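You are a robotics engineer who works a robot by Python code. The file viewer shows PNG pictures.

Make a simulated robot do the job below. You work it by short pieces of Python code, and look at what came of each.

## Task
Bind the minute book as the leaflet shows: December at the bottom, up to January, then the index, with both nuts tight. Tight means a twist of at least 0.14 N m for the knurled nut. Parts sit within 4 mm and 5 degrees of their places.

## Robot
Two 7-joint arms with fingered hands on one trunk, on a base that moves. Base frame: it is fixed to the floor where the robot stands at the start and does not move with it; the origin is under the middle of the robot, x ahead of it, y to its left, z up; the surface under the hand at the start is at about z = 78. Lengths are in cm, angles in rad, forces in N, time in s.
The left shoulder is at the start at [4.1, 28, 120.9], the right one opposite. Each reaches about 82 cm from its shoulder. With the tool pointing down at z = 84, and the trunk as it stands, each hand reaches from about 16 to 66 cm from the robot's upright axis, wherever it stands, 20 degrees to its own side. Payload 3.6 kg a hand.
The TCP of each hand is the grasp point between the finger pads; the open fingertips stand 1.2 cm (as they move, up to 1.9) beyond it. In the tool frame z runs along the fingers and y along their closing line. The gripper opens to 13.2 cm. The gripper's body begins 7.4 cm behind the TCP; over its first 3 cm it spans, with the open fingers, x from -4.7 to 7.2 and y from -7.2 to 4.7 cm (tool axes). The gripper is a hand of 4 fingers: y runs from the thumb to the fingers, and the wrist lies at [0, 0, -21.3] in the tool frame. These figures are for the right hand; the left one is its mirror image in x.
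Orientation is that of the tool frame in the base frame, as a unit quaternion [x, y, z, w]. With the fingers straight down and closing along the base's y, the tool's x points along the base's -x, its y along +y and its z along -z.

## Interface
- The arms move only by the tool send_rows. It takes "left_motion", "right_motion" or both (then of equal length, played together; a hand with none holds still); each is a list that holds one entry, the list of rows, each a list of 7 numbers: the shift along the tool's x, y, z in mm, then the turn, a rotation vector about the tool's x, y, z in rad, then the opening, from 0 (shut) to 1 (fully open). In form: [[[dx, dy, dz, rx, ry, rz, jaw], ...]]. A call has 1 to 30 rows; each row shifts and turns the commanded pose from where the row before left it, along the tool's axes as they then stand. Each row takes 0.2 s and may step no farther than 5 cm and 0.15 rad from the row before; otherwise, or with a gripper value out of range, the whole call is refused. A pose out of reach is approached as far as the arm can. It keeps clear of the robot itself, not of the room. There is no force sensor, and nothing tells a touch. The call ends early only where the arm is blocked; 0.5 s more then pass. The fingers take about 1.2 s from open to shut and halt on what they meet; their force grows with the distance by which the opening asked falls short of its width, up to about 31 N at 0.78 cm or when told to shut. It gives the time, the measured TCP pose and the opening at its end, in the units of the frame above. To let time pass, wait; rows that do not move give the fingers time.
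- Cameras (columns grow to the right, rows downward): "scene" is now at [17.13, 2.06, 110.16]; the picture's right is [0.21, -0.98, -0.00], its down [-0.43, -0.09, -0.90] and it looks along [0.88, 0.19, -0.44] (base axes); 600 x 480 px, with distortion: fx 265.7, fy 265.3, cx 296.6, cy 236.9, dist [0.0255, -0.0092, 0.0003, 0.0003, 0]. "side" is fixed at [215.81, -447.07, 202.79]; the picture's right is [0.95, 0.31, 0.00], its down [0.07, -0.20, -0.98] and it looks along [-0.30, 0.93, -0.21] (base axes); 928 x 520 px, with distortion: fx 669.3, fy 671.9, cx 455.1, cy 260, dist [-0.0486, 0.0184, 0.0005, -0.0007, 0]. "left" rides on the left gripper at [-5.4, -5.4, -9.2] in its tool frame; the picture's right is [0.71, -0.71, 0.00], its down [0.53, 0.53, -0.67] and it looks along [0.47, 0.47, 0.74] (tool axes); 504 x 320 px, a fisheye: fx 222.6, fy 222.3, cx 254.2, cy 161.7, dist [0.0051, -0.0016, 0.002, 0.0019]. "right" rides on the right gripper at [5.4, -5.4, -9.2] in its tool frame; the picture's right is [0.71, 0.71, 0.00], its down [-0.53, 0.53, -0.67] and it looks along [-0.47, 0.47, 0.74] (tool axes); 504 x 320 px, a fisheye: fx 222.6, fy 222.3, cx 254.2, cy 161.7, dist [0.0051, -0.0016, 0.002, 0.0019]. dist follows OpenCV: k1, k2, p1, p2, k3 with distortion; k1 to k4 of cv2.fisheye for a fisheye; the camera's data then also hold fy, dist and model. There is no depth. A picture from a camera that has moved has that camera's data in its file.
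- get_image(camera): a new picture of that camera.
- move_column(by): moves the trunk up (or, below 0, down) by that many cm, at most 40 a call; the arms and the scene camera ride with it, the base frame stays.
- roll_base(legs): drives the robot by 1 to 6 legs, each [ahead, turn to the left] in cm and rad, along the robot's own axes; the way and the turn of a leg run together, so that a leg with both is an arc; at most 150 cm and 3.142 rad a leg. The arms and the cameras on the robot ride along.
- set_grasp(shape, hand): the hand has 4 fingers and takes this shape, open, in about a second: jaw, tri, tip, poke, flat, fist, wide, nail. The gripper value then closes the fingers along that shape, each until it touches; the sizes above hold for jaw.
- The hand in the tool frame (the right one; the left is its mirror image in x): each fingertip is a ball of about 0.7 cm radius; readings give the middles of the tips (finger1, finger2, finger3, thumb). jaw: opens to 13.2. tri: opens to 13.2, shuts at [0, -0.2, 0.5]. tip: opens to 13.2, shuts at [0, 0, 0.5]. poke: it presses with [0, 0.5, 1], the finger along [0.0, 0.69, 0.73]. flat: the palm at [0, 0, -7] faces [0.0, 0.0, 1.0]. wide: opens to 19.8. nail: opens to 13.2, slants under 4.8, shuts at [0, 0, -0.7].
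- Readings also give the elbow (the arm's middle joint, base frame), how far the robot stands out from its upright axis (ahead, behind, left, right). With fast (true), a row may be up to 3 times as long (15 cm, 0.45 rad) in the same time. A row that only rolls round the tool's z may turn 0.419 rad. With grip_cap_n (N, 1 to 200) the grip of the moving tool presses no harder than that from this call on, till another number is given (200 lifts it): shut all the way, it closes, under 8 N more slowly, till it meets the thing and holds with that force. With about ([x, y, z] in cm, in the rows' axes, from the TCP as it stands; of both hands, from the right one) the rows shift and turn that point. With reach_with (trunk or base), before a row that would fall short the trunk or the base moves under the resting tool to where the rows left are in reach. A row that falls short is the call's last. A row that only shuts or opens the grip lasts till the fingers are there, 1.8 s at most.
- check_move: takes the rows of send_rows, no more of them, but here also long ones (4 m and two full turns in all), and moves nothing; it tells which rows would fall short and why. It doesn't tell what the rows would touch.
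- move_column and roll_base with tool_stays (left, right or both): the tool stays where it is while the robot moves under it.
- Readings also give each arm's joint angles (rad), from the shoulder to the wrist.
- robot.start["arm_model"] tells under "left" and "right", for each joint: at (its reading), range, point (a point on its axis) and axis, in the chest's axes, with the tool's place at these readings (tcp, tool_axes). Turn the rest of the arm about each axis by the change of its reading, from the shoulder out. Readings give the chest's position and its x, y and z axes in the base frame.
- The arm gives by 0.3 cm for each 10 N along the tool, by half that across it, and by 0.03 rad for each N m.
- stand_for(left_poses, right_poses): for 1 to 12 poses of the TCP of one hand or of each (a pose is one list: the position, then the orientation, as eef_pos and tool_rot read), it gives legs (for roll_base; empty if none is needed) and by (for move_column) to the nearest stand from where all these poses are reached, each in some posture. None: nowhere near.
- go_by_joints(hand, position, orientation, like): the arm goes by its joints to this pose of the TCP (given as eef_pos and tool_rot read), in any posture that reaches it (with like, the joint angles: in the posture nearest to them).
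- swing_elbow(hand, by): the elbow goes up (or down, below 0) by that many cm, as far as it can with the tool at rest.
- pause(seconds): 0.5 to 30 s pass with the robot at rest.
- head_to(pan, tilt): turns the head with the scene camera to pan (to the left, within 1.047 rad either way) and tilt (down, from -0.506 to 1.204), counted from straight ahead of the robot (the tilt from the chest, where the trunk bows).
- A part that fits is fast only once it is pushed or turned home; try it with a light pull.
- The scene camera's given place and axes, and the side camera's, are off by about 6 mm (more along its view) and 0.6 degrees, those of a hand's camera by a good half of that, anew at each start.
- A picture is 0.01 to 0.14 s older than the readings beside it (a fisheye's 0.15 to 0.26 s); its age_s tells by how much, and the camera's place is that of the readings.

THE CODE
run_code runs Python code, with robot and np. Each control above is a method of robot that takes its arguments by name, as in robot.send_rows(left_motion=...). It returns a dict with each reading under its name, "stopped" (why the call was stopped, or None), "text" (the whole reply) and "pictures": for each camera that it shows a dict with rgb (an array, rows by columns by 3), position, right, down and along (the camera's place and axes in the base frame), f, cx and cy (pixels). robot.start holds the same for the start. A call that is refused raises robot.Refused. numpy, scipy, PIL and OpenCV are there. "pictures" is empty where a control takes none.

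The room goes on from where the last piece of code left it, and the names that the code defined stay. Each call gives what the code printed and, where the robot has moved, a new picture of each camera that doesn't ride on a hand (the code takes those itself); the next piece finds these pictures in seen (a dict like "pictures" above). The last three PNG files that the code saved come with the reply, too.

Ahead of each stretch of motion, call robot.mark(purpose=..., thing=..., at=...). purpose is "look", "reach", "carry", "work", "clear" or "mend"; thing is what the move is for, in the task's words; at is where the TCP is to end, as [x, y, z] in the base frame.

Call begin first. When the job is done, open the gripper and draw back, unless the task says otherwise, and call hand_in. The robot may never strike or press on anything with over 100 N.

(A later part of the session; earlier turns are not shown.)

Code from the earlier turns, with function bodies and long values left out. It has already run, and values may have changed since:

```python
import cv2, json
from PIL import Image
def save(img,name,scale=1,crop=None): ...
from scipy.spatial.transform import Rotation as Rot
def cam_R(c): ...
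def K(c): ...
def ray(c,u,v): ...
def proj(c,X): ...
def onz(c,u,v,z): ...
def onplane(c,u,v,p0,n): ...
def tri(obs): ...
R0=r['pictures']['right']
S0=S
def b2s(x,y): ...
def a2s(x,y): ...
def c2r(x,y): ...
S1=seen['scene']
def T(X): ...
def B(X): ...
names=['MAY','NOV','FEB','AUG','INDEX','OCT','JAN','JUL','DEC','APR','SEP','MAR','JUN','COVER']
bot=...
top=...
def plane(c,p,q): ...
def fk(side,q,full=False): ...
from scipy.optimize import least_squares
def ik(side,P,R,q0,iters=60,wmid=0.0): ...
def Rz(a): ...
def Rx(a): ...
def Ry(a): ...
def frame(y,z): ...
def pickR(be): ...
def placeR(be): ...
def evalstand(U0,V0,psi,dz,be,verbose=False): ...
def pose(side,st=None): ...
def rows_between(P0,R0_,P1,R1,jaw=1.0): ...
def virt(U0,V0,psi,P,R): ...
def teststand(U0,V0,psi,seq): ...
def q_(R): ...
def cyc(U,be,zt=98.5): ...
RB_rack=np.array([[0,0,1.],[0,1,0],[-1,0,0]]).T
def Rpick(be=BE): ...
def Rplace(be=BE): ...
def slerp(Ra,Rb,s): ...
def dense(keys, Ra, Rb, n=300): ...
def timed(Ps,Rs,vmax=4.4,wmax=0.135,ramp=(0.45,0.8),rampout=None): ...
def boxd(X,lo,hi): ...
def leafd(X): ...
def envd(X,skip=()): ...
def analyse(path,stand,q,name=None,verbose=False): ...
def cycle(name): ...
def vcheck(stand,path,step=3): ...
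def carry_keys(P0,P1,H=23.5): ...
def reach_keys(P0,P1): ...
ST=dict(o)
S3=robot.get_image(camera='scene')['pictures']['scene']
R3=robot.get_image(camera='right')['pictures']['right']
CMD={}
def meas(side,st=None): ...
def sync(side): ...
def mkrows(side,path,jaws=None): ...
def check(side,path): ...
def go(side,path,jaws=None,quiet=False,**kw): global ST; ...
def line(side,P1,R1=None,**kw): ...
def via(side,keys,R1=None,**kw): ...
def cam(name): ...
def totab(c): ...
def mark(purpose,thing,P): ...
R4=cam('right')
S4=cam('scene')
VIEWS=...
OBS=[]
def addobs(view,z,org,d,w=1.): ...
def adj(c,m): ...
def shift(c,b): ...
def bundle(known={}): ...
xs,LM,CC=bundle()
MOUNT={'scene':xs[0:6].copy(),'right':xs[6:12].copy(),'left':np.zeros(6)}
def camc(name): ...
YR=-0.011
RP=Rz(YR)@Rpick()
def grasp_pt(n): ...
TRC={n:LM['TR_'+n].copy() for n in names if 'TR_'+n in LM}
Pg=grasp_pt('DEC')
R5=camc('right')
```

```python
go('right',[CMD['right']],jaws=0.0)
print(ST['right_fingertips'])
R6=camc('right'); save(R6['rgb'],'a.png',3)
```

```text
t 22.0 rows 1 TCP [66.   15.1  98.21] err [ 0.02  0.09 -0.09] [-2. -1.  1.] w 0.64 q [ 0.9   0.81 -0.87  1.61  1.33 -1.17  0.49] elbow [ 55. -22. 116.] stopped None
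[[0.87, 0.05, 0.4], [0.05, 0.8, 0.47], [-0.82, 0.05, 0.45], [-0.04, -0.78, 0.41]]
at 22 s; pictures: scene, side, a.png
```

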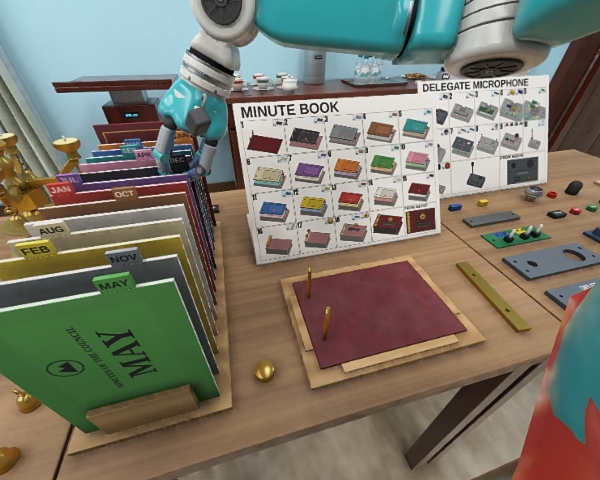

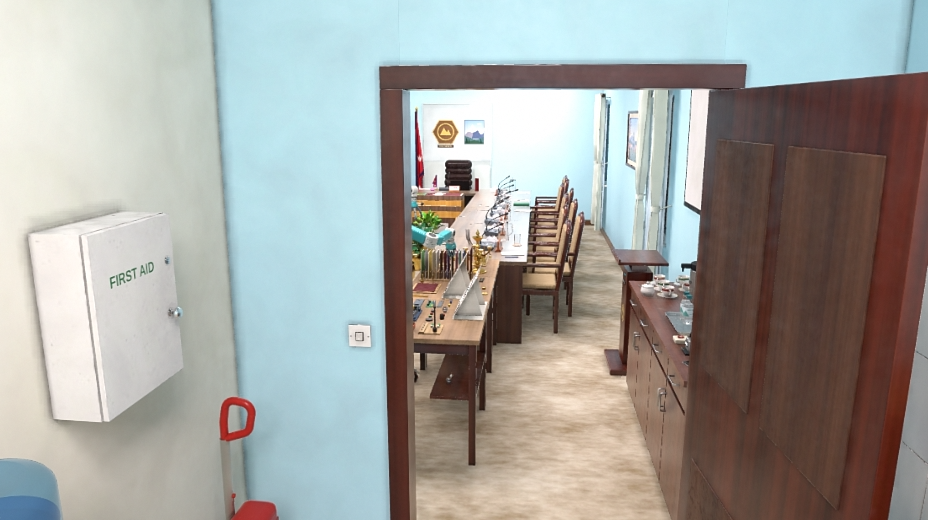

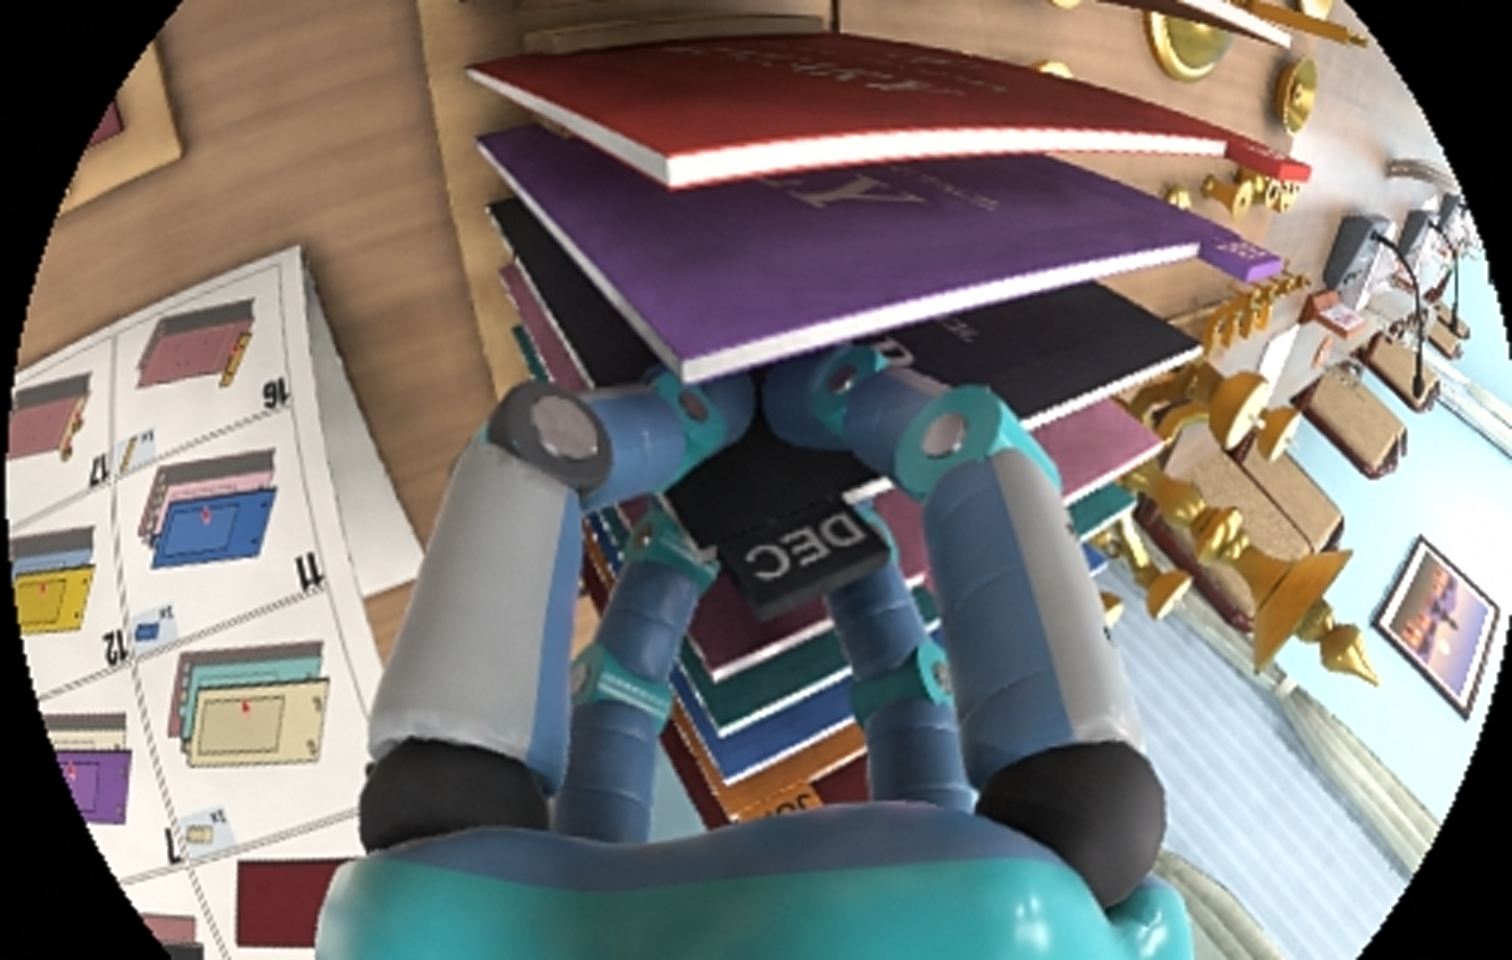

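```python
YB=-0.012
RPL=Rz(YB)@Rplace()
mark('carry','December section',[44.6,-20,82.5])
P0=CMD['right'][0]
path=via('right',[(P0+[0,0,7],0),(P0+[0,-2,20.5],0),(P0+[0,-3.5,23.5],0)],ramp=(0.3,0.7),rampout=(0.5,))
print(check('right',path))
go('right',path)
print(ST['right_fingertips'])
R7=camc('right'); save(R7['rgb'],'a.png',3)
S7=camc('scene'); save(S7['rgb'],'b.png',5,(50,0,290,200))
```

```text
every row is in reach
t 23.9 rows 7 TCP [ 65.91  11.51 121.84] err [-0.06  0.    0.04] [-2. -1. -1.] w 0.63 q [ 1.25  1.   -0.67  1.67  1.67 -1.55  0.6 ] elbow [ 58. -23. 128.] stopped None
[[0.77, -0.04, 0.38], [0.05, 0.8, 0.47], [-0.71, 0.0, 0.43], [0.01, -0.69, 0.41]]
at 24 s; pictures: scene, side, a.png, b.png
```

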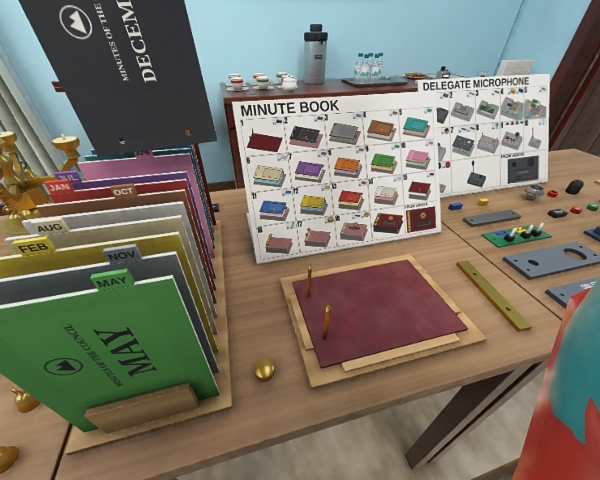

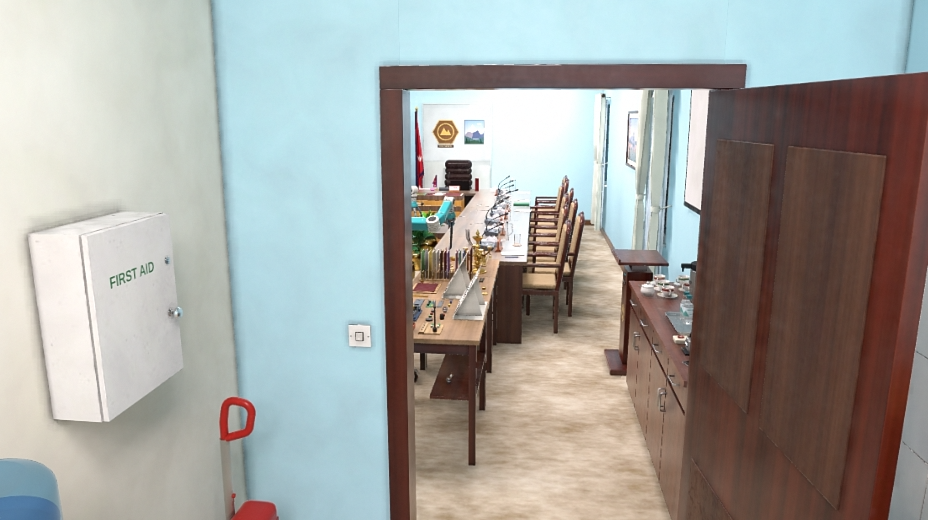

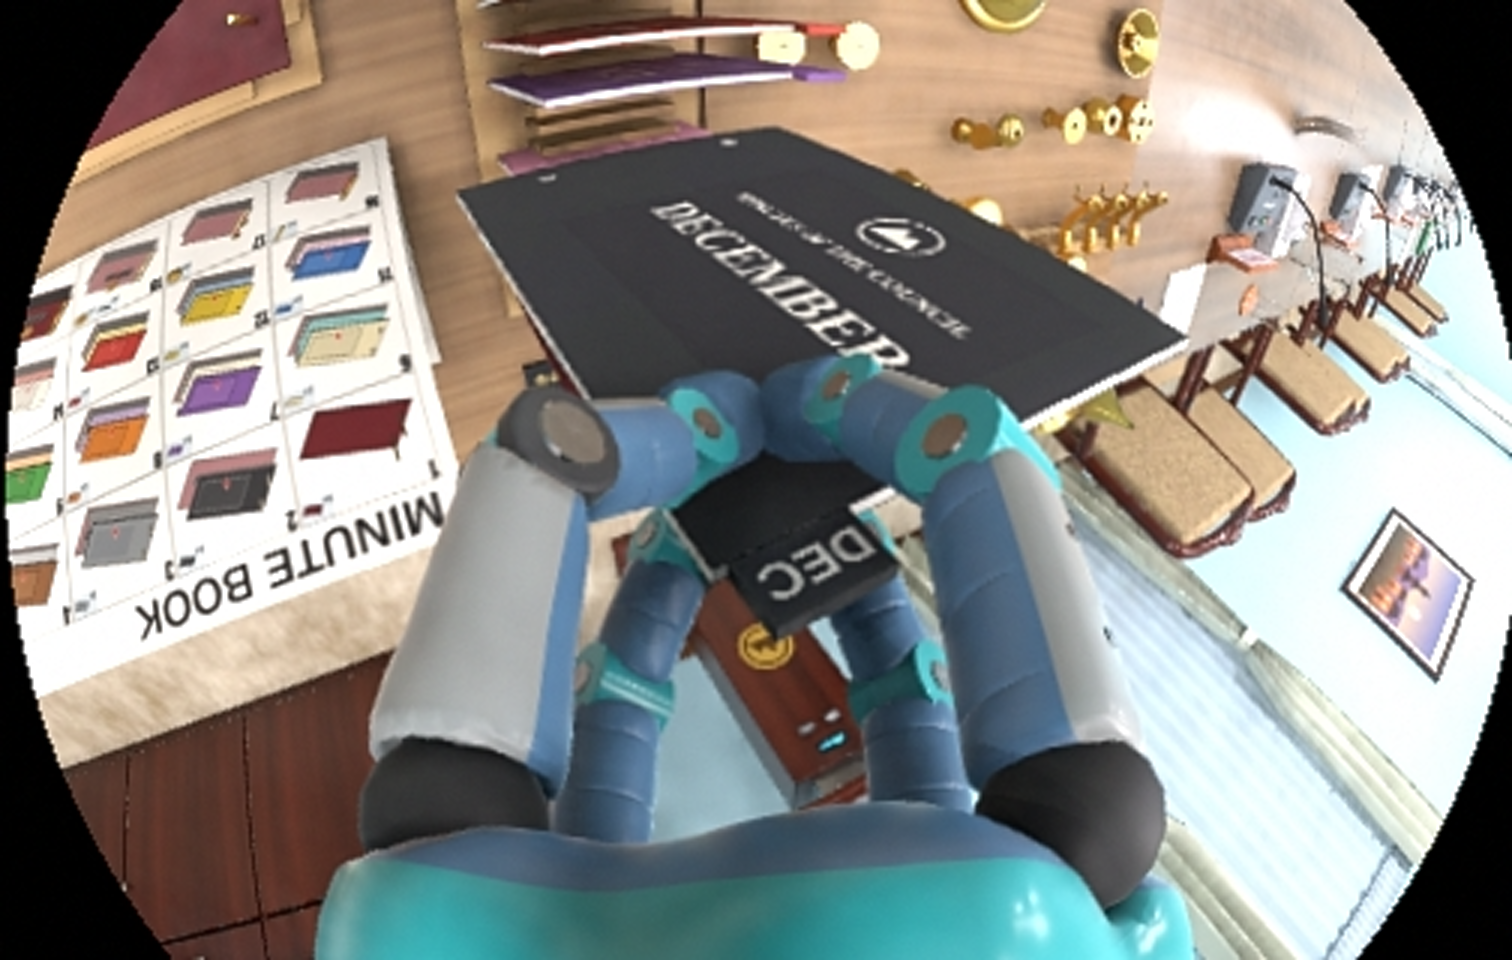

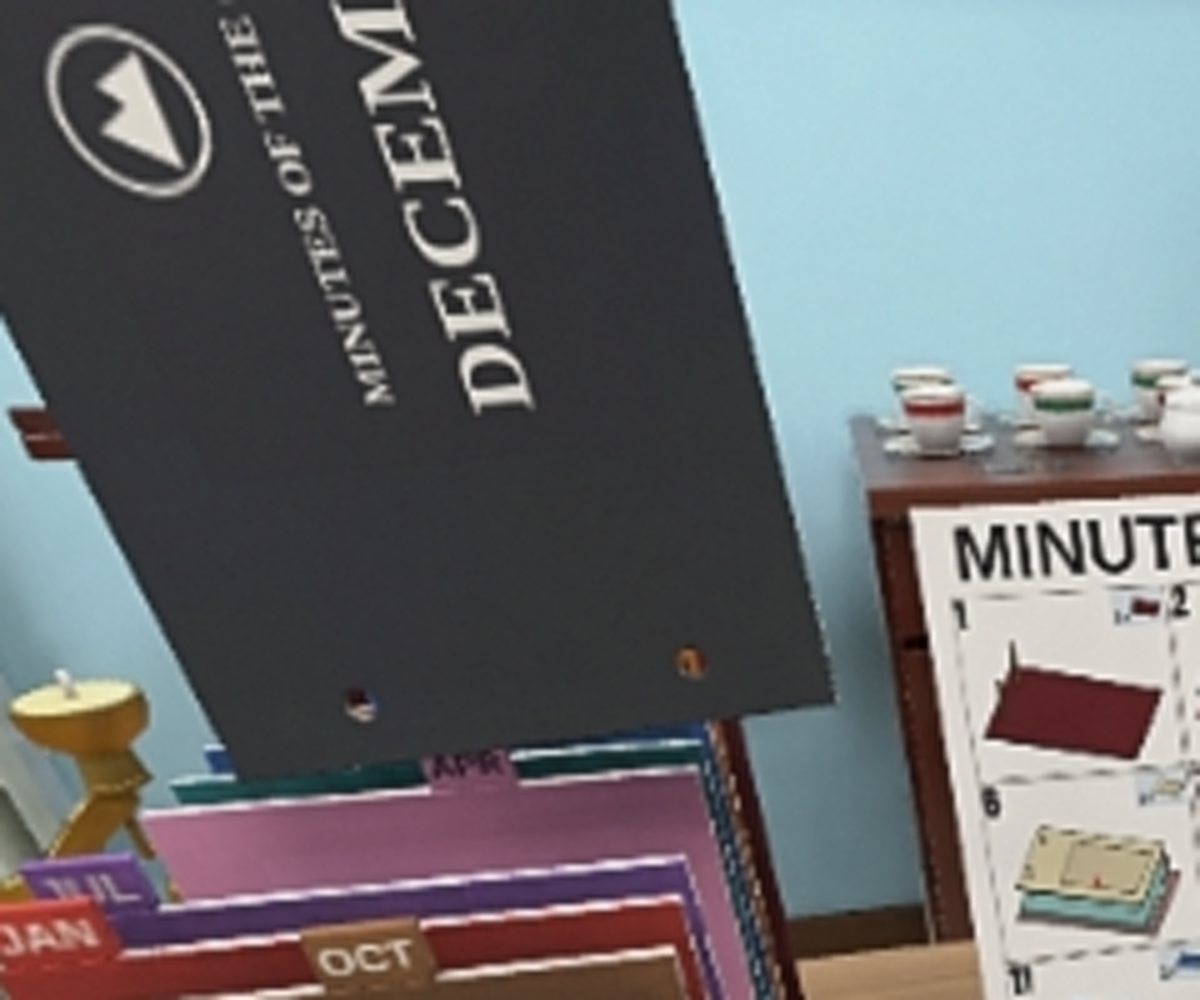

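```python
def zp(z,org,x,y): return (org[0]+(x+.5)/z-.5,org[1]+(y+.5)/z-.5)
TH=0.4
def fit_pts(obs,P0,R0_,free_h=False,h0=1.5):
    def model(k,h): return {'BR':[0,-7.4,TH/2],'BL':[0,7.4,TH/2],'TR':[21,-7.4,TH/2],'TL':[21,7.4,TH/2],'h1':[h,-4,TH/2],'h2':[h,4,TH/2]}[k]
    def res(x):
        R=R0_@Rot.from_rotvec(x[3:6]).as_matrix(); h=h0+(x[6] if free_h else 0)
        return np.concatenate([proj(c,P0+x[:3]+R@model(k,h))[0]-p for c,k,p in obs]+[[x[6]*1e-3]])
    s=least_squares(res,np.zeros(7)); x=s.x
    return P0+x[:3],R0_@Rot.from_rotvec(x[3:6]).as_matrix(),h0+x[6],s.fun[:-1].reshape(-1,2)
RTB=Rpick().T@RB_rack           # nominal board axes in the tool frame
PTB=RTB@np.array([-19.3,5.5,0]) # nominal board origin in the tool frame
def inhand(Pb,Rb,Pt=None,Rt=None):
    if Pt is None: Pt,Rt=meas('right')
    tcp=Rb.T@(Pt-Pb); rv=Rot.from_matrix((Rt@RTB).T@Rb).as_rotvec()
    print('TCP in board',tcp,'board rot vs nominal (about t,p,n) deg',np.degrees(rv))
Pt,Rt=CMD['right']
obs=[(R7,k,zp(3,(0,0),*p)) for k,p in dict(BR=(457,191),BL=(776,126),TL=(1186,340),TR=(711,566),h1=(547,178),h2=(729,142)).items()]+[(S7,k,zp(5,(50,0),*p)) for k,p in dict(BR=(835,702),BL=(240,778),h1=(691,663),h2=(359,705)).items()]
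Pb,Rb,h0,e=fit_pts(obs,Pt+Rt@PTB,Rt@RTB,True); print(Pb,h0,e.round(1).tolist()); inhand(Pb,Rb)
Pb,Rb,h0,e=fit_pts(obs[:6],Pt+Rt@PTB,Rt@RTB,True); print(Pb,h0,e.round(1).tolist()); inhand(Pb,Rb)
for c in (S3,S4,S7): print(totab(c)['position'] if c is S3 else c['position'],c['along']*100)
print(proj(S7,[LM['p1t'],LM['p2t'],LM['cFL'],LM['cFR']]))
save(S7['rgb'],'a.png',6,(270,245,540,400))
```

```text
[ 65.03  15.88 102.57] 1.492517693685701 [[-0.2, -0.3], [0.5, 0.6], [0.9, -0.0], [-0.0, 0.3], [0.3, -0.2], [0.2, 0.4], [0.8, 0.5], [0.1, 1.1], [0.2, 0.1], [0.1, -0.0]]
TCP in board [19.01 -5.44  0.06] board rot vs nominal (about t,p,n) deg [-0.15  3.06  3.16]
[ 65.03  15.89 102.47] 1.4775535666910575 [[-0.1, -0.2], [0.1, 0.3], [-0.1, -0.3], [-0.0, 0.2], [0.2, -0.2], [-0.1, 0.2]]
TCP in board [19.1  -5.48  0.16] board rot vs nominal (about t,p,n) deg [0.1  3.28 3.23]
[ 26.71   7.83 115.3 ] [ 78.8   -5.43 -61.33]
[ 26.71   7.82 115.19] [ 76.14 -20.98 -61.34]
[ 26.48   7.92 115.14] [ 75.76 -21.11 -61.76]
[[327.72 305.49]
 [309.45 264.26]
 [320.11 366.5 ]
 [467.25 328.06]]
at 24 s; pictures: a.png
```

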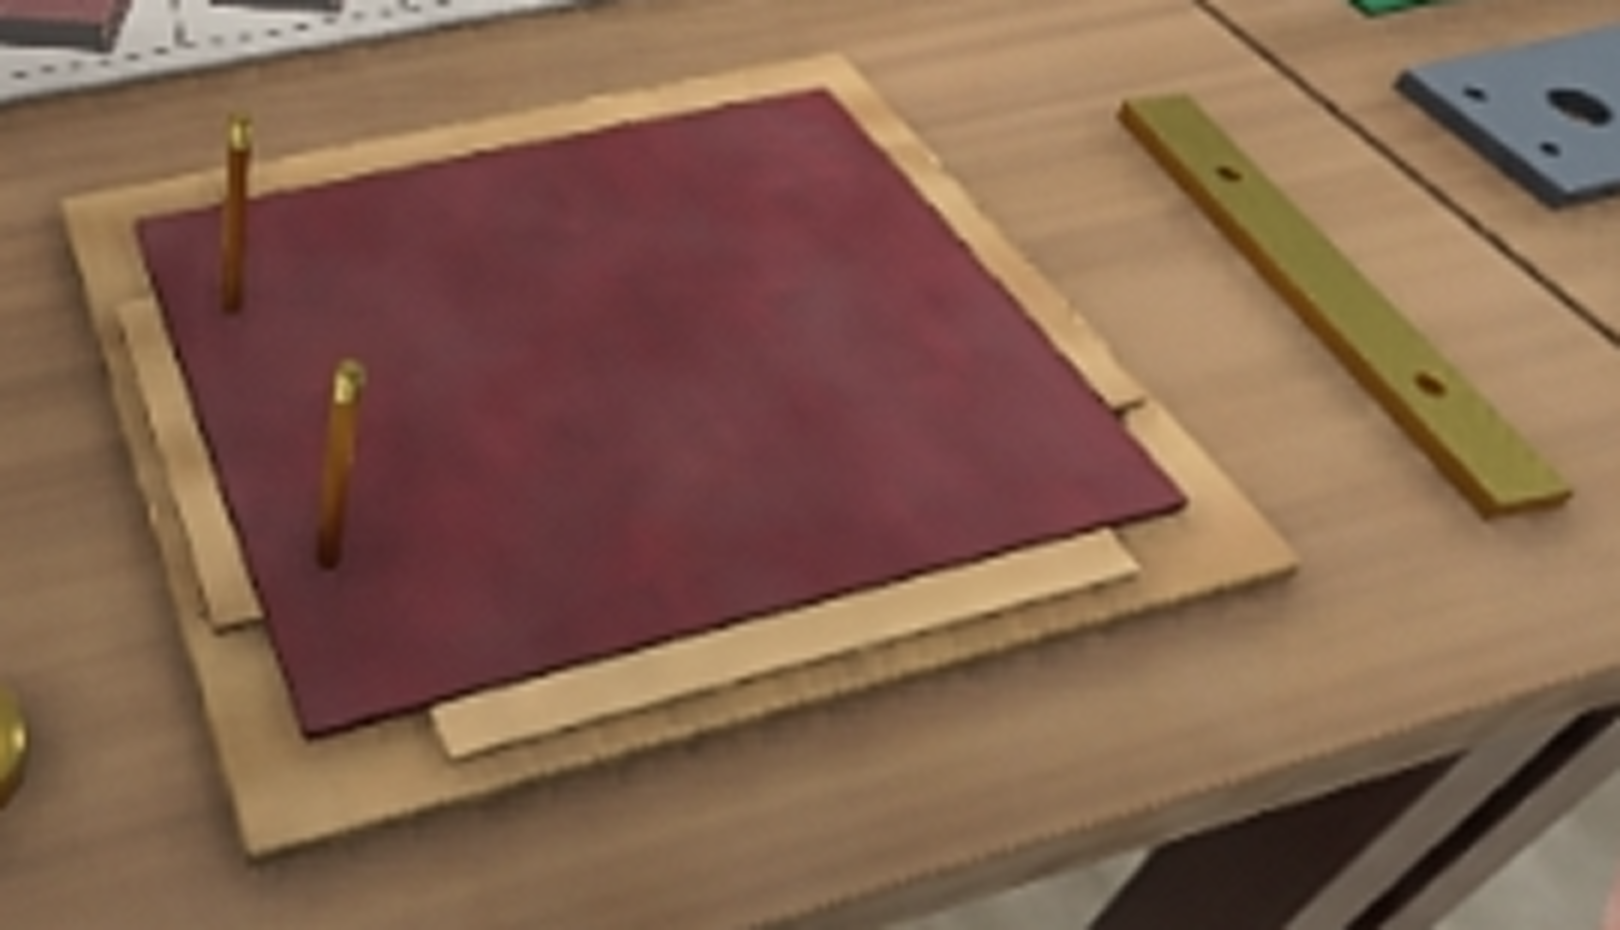

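```python
P0=CMD['right'][0]; P1=np.array([44.6,-19.8,94.])
path=via('right',[([60,4,120],0.25),([55,-5.5,114.5],0.52),([47.5,-17,102],0.88),(P1,1)],RPL,ramp=(0.6,))
print(len(path),check('right',path))
go('right',path)
print(ST['right_fingertips'])
R8=camc('right'); save(R8['rgb'],'a.png',3)
S8=camc('scene'); save(S8['rgb'],'b.png',5,(270,180,600,400))
```

```text
18 every row is in reach
t 28.7 rows 18 TCP [ 44.48 -19.76  93.89] err [-0.12  0.04 -0.11] [ 1.  0. -1.] w 0.64 q [-0.86  0.36  0.34  1.88  2.4  -1.12  0.37] elbow [  8. -36. 107.] stopped None
[[0.77, -0.04, 0.38], [0.05, 0.8, 0.47], [-0.71, 0.0, 0.43], [0.01, -0.69, 0.41]]
at 29 s; pictures: scene, side, a.png, b.png
```

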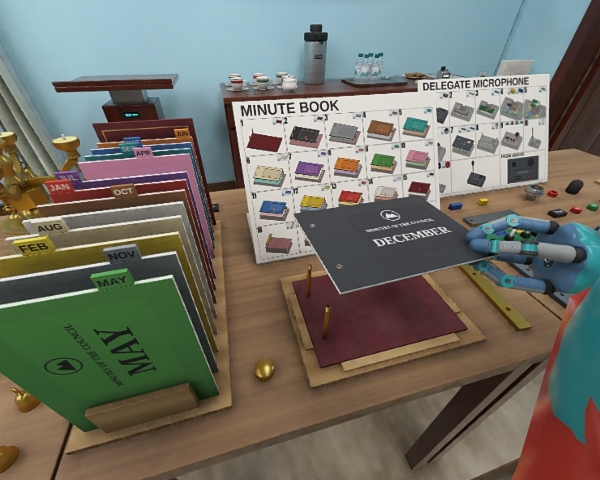

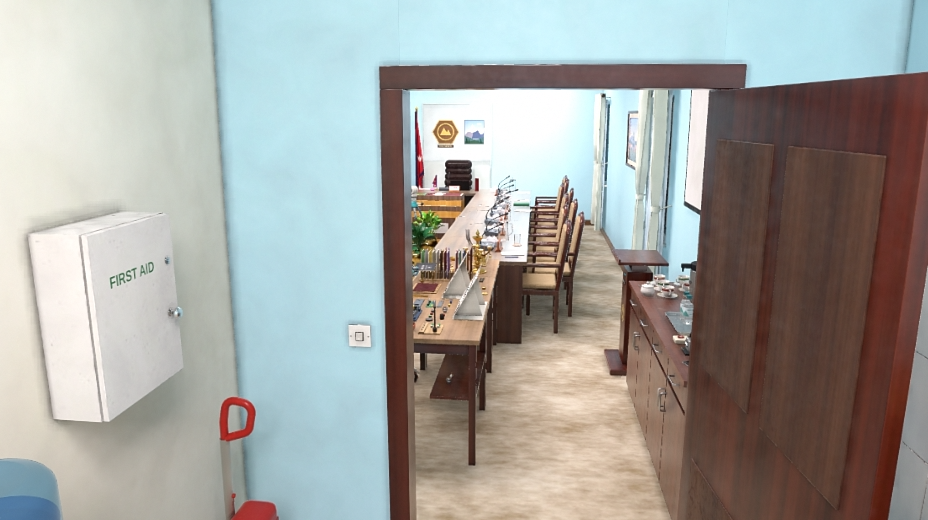

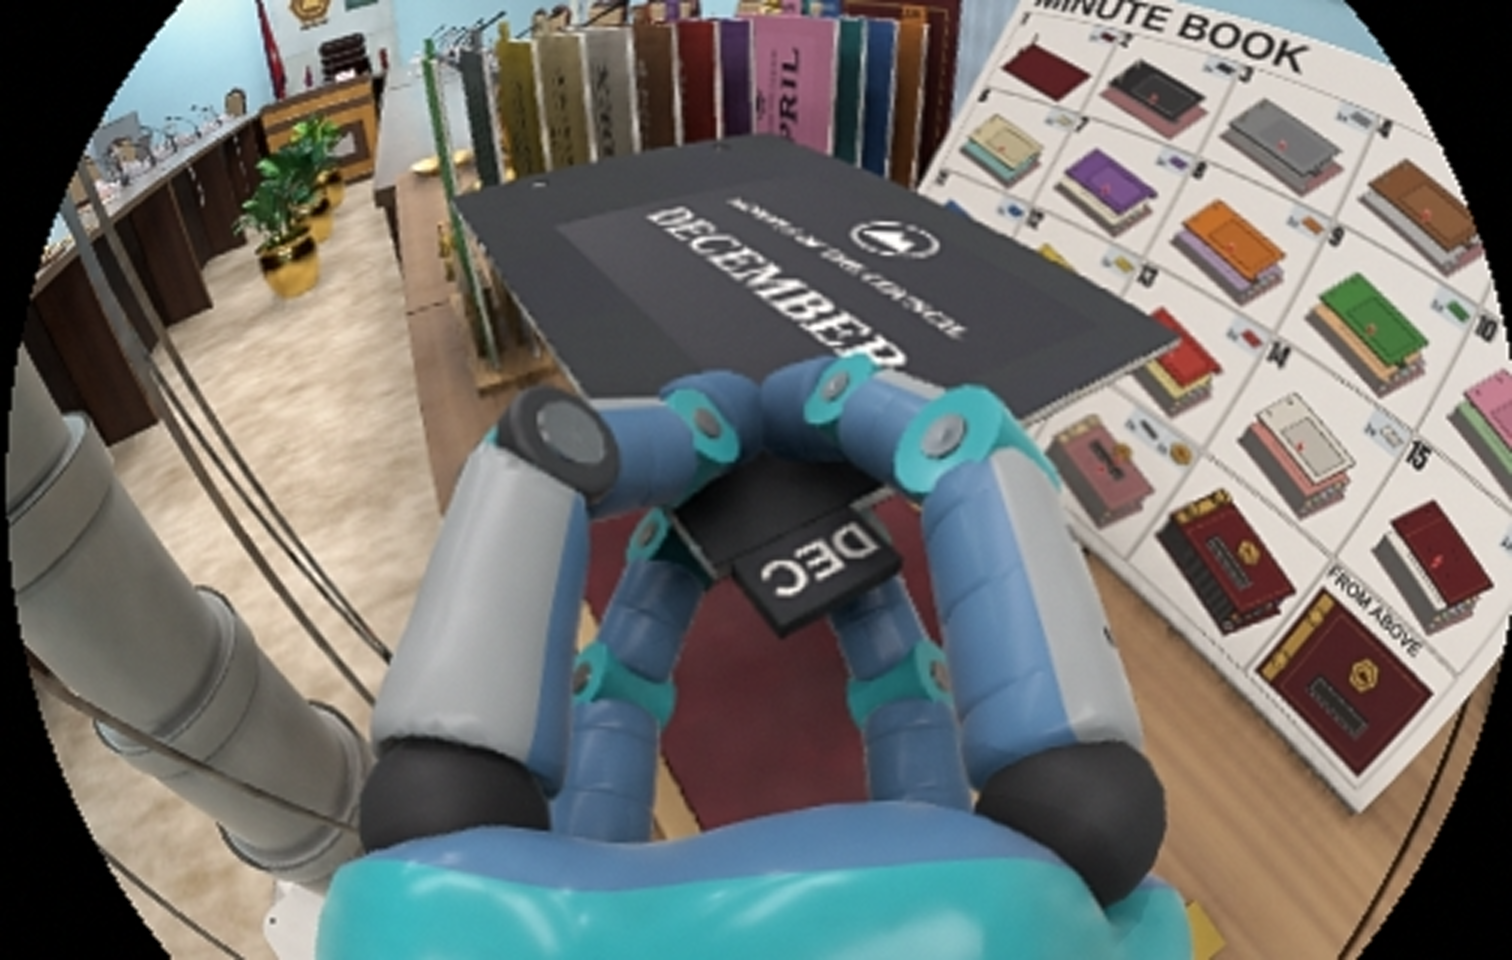

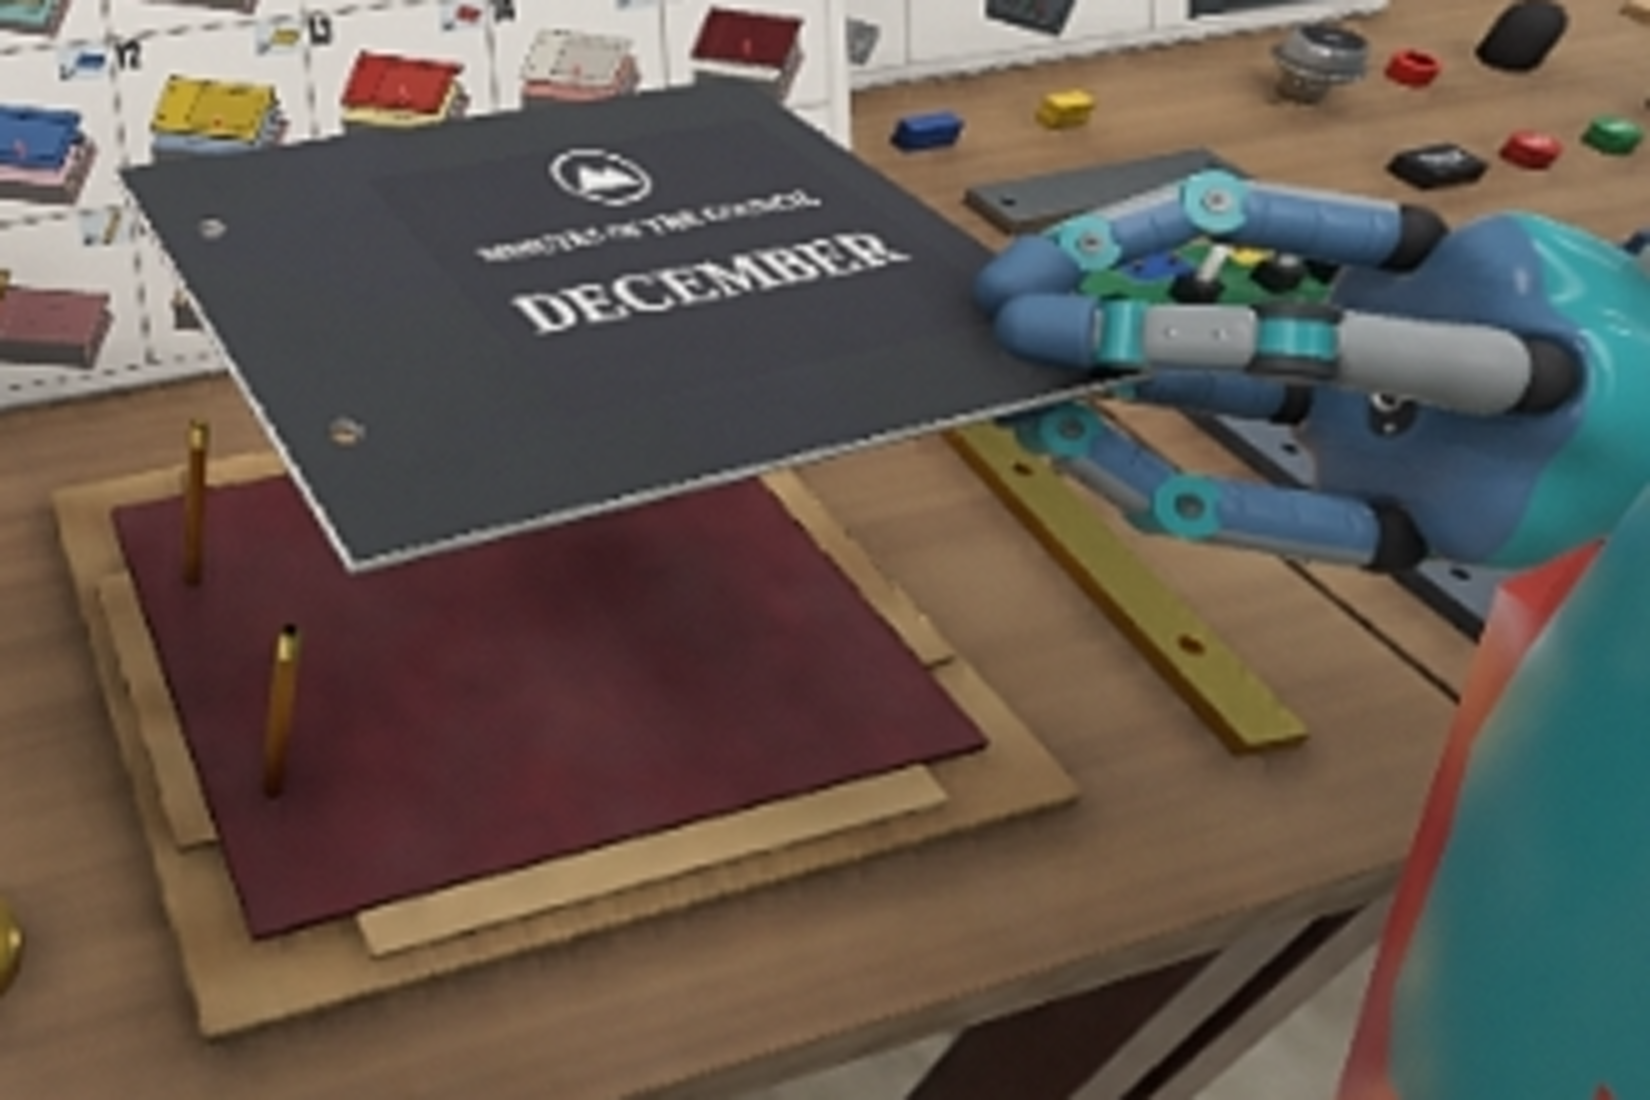

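```python
from scipy.ndimage import map_coordinates
def samp(img,xy):
    return np.stack([map_coordinates(img[...,k],[xy[...,1],xy[...,0]],order=1,mode='nearest') for k in range(3)],-1)
def edge_pts(L,W,kind):
    # points on the top face's rim (t,p) with outward normals
    E=[]
    for p in np.linspace(-W/2+0.5,W/2-0.5,28): E.append((0,p,-1,0))
    for t in np.linspace(0.6,L-(6.0 if kind=='right' else 4.5),28): E.append((t,-W/2,0,-1))
    for t in np.linspace(0.6,L-0.6,30): E.append((t,W/2,0,1))
    return np.array(E)
def find_edges(c,img,Pb,Rb,E,th,rng):
    X=np.c_[E[:,:2],np.full(len(E),th/2)]
    tng=np.c_[-E[:,3],E[:,2],0*E[:,0]]; out=np.c_[E[:,2:4],0*E[:,0]]
    p=proj(c,Pb+X@Rb.T); tt=proj(c,Pb+(X+0.1*tng)@Rb.T)-p; oo=proj(c,Pb+(X+0.1*out)@Rb.T)-p
    tt/=np.linalg.norm(tt,axis=1)[:,None]; n=np.c_[-tt[:,1],tt[:,0]]; n*=np.sign((n*oo).sum(1))[:,None]
    s=np.arange(-rng-1.5,rng+1.51,0.125)
    prof=np.mean([samp(img,p[:,None]+s[None,:,None]*n[:,None]+k*tt[:,None]) for k in(-1,-.5,0,.5,1)],0)
    g=np.linalg.norm(prof[:,8:]-prof[:,:-8],axis=2); sg=s[4:-4]
    res=[]
    for i in range(len(E)):
        if not(3<p[i,0]<img.shape[1]-4 and 3<p[i,1]<img.shape[0]-4): continue
        gi=g[i]; thr=max(14,0.45*gi.max())
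        pk=[j for j in range(1,len(gi)-1) if gi[j]>=thr and gi[j]>=gi[max(0,j-5):j+6].max()]
        if not pk: continue
        j=pk[0]; a,b=max(0,j-5),min(len(gi),j+6); w=np.maximum(gi[a:b]-0.6*gi[j],0)
        res.append((X[i],p[i]+n[i]*(w@sg[a:b])/w.sum(),n[i],min(1,gi[j]/50)))
    return res
def fit_board(cs,Pb,Rb,L=21,W=14.8,th=TH,rngs=(7,4,2.5,1.5,1.5),verbose=True):
    imgs=[c['rgb'].astype(float) for c,_ in cs]
    for rng in rngs:
        F=[find_edges(c,im,Pb,Rb,edge_pts(L,W,k),th,rng) for (c,k),im in zip(cs,imgs)]
        A=[[np.array([f[j] for f in Fi]) for j in range(4)] for Fi in F]
        def res(x):
            R=Rb@Rot.from_rotvec(x[3:]).as_matrix()
            return np.concatenate([((proj(c,Pb+x[:3]+a[0]@R.T)-a[1])*a[2]).sum(1)*a[3] for (c,_),a in zip(cs,A)]+[x*[.3,.3,.3,3,3,3]])
        s=least_squares(res,np.zeros(6),loss='cauchy',f_scale=max(0.3,rng/5))
        Pb=Pb+s.x[:3]; Rb=Rb@Rot.from_rotvec(s.x[3:]).as_matrix()
    e=s.fun[:-6]
    if verbose: print('edge pts',[len(f) for f in F],'median |res| %.2f'%np.median(np.abs(e)),'inliers %.2f'%np.mean(np.abs(e)<0.6))
    return Pb,Rb,F
def overlay(c,pts3,z,crop,name,lines=(),dots=(),col=(0,255,0)):
    a=c['rgb'][crop[1]:crop[3],crop[0]:crop[2]]; a=np.ascontiguousarray(cv2.resize(a,None,fx=z,fy=z,interpolation=cv2.INTER_CUBIC))
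    f=lambda p:(int(round(((p[0]-crop[0]+.5)*z-.5)*16)),int(round(((p[1]-crop[1]+.5)*z-.5)*16)))
    for ln in lines:
        pp=proj(c,ln)
        for i in range(len(pp)-1): cv2.line(a,f(pp[i]),f(pp[i+1]),col,1,cv2.LINE_AA,4)
    for p in (proj(c,pts3) if len(pts3) else []): cv2.circle(a,f(p),32,(255,0,0),-1,cv2.LINE_AA,4)
    for p in dots: cv2.circle(a,f(p),24,(0,255,255),-1,cv2.LINE_AA,4)
    if name: Image.fromarray(a).save(name)
    return a
def circ(C,R,r_): 
    a=np.linspace(0,2*np.pi,25); return np.array(C)+np.c_[r_*np.cos(a),r_*np.sin(a),0*a]@R.T
def board_lines(Pb,Rb,L=21,W=14.8,h=1.5,th=TH):
    cs=[(0,-W/2),(0,W/2),(L,W/2),(L,-W/2),(0,-W/2)]
    rim=np.concatenate([np.linspace(cs[i],cs[i+1],12) for i in range(4)])
    return [Pb+np.c_[rim,np.full(len(rim),th/2)]@Rb.T]+[circ(Pb+Rb@[h,s,th/2],Rb,0.4) for s in(-4,4)]
Pt,Rt=CMD['right']
obs=[(R8,k,zp(3,(0,0),*p)) for k,p in dict(BR=(452,199),BL=(770,132),TL=(1181,337),h1=(540,185),h2=(723,147)).items()]+[(S8,k,zp(5,(270,180),*p)) for k,p in dict(BR=(355,563),BL=(122,171),TL=(752,79),h1=(346,431),h2=(212,228)).items()]
Pb,Rb,_,e=fit_pts(obs,Pt+Rt@PTB,Rt@RTB); print(Pb,e.round(1).tolist()); inhand(Pb,Rb)
Pb2,Rb2,F=fit_board([(S8,'scene'),(R8,'right')],Pb,Rb,rngs=(3,1.5,1.5)); print(Pb2); inhand(Pb2,Rb2)
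for P_,R_ in((Pb,Rb),(Pb2,Rb2)): print([P_+R_@[1.5,s,0] for s in(-4,4)])
overlay(S8,[LM['p1t'],LM['p2t']],7,(285,185,500,345),'a.png',board_lines(Pb2,Rb2),[f[1] for f in F[0]])
overlay(R8,[],6,(140,30,405,150),'b.png',board_lines(Pb2,Rb2),[f[1] for f in F[1]])
```

```text
[48.89 -0.32 94.83] [[-0.5, -0.9], [0.4, -0.0], [1.0, 0.1], [0.5, -0.7], [0.0, 0.1], [-0.5, 0.9], [-0.5, -0.3], [-0.5, 0.3], [0.2, 0.8], [0.4, 0.3]]
TCP in board [19.23 -5.32 -0.14] board rot vs nominal (about t,p,n) deg [-0.18  2.39  3.47]
edge pts [85, 78] median |res| 0.25 inliers 0.80
[48.84 -0.3  94.91]
TCP in board [19.25 -5.3  -0.57] board rot vs nominal (about t,p,n) deg [-0.97  1.52  3.58]
[array([44.97, -2.01, 94.78]), array([52.96, -1.63, 94.76])]
[array([44.92, -1.99, 94.93]), array([52.91, -1.6 , 94.81])]
at 29 s; pictures: a.png, b.png
```

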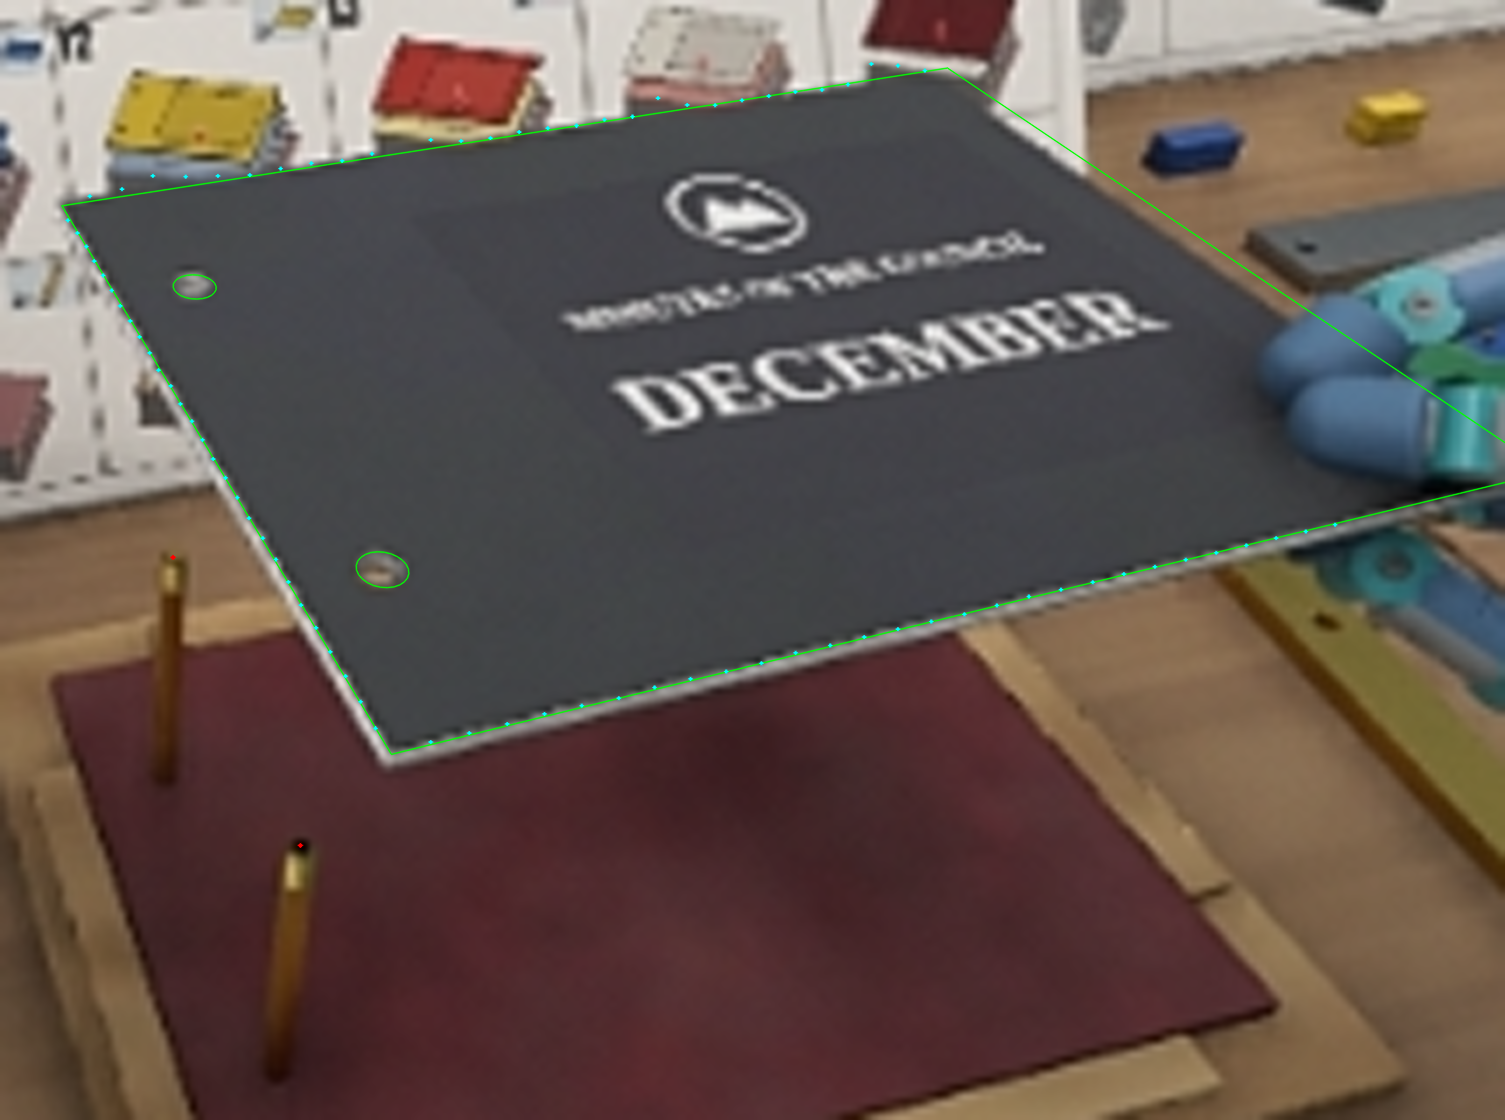

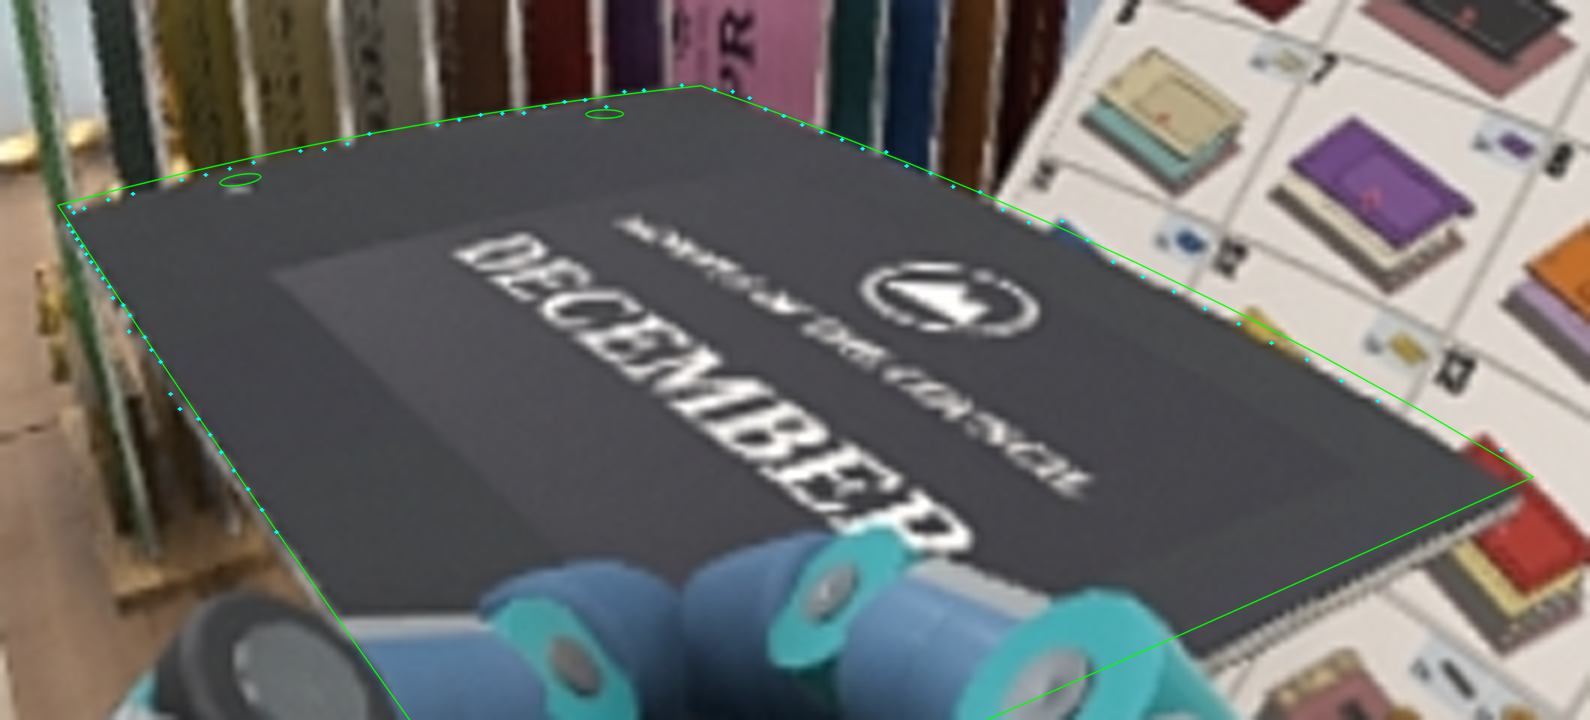

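```python
save(R7['rgb'],'a.png',7,(55,0,285,130))
save(R8['rgb'],'b.png',7,(130,0,350,140))
save(R8['rgb'],'c.png',7,(330,80,504,280))
```

```text
at 29 s; pictures: a.png, b.png, c.png
```

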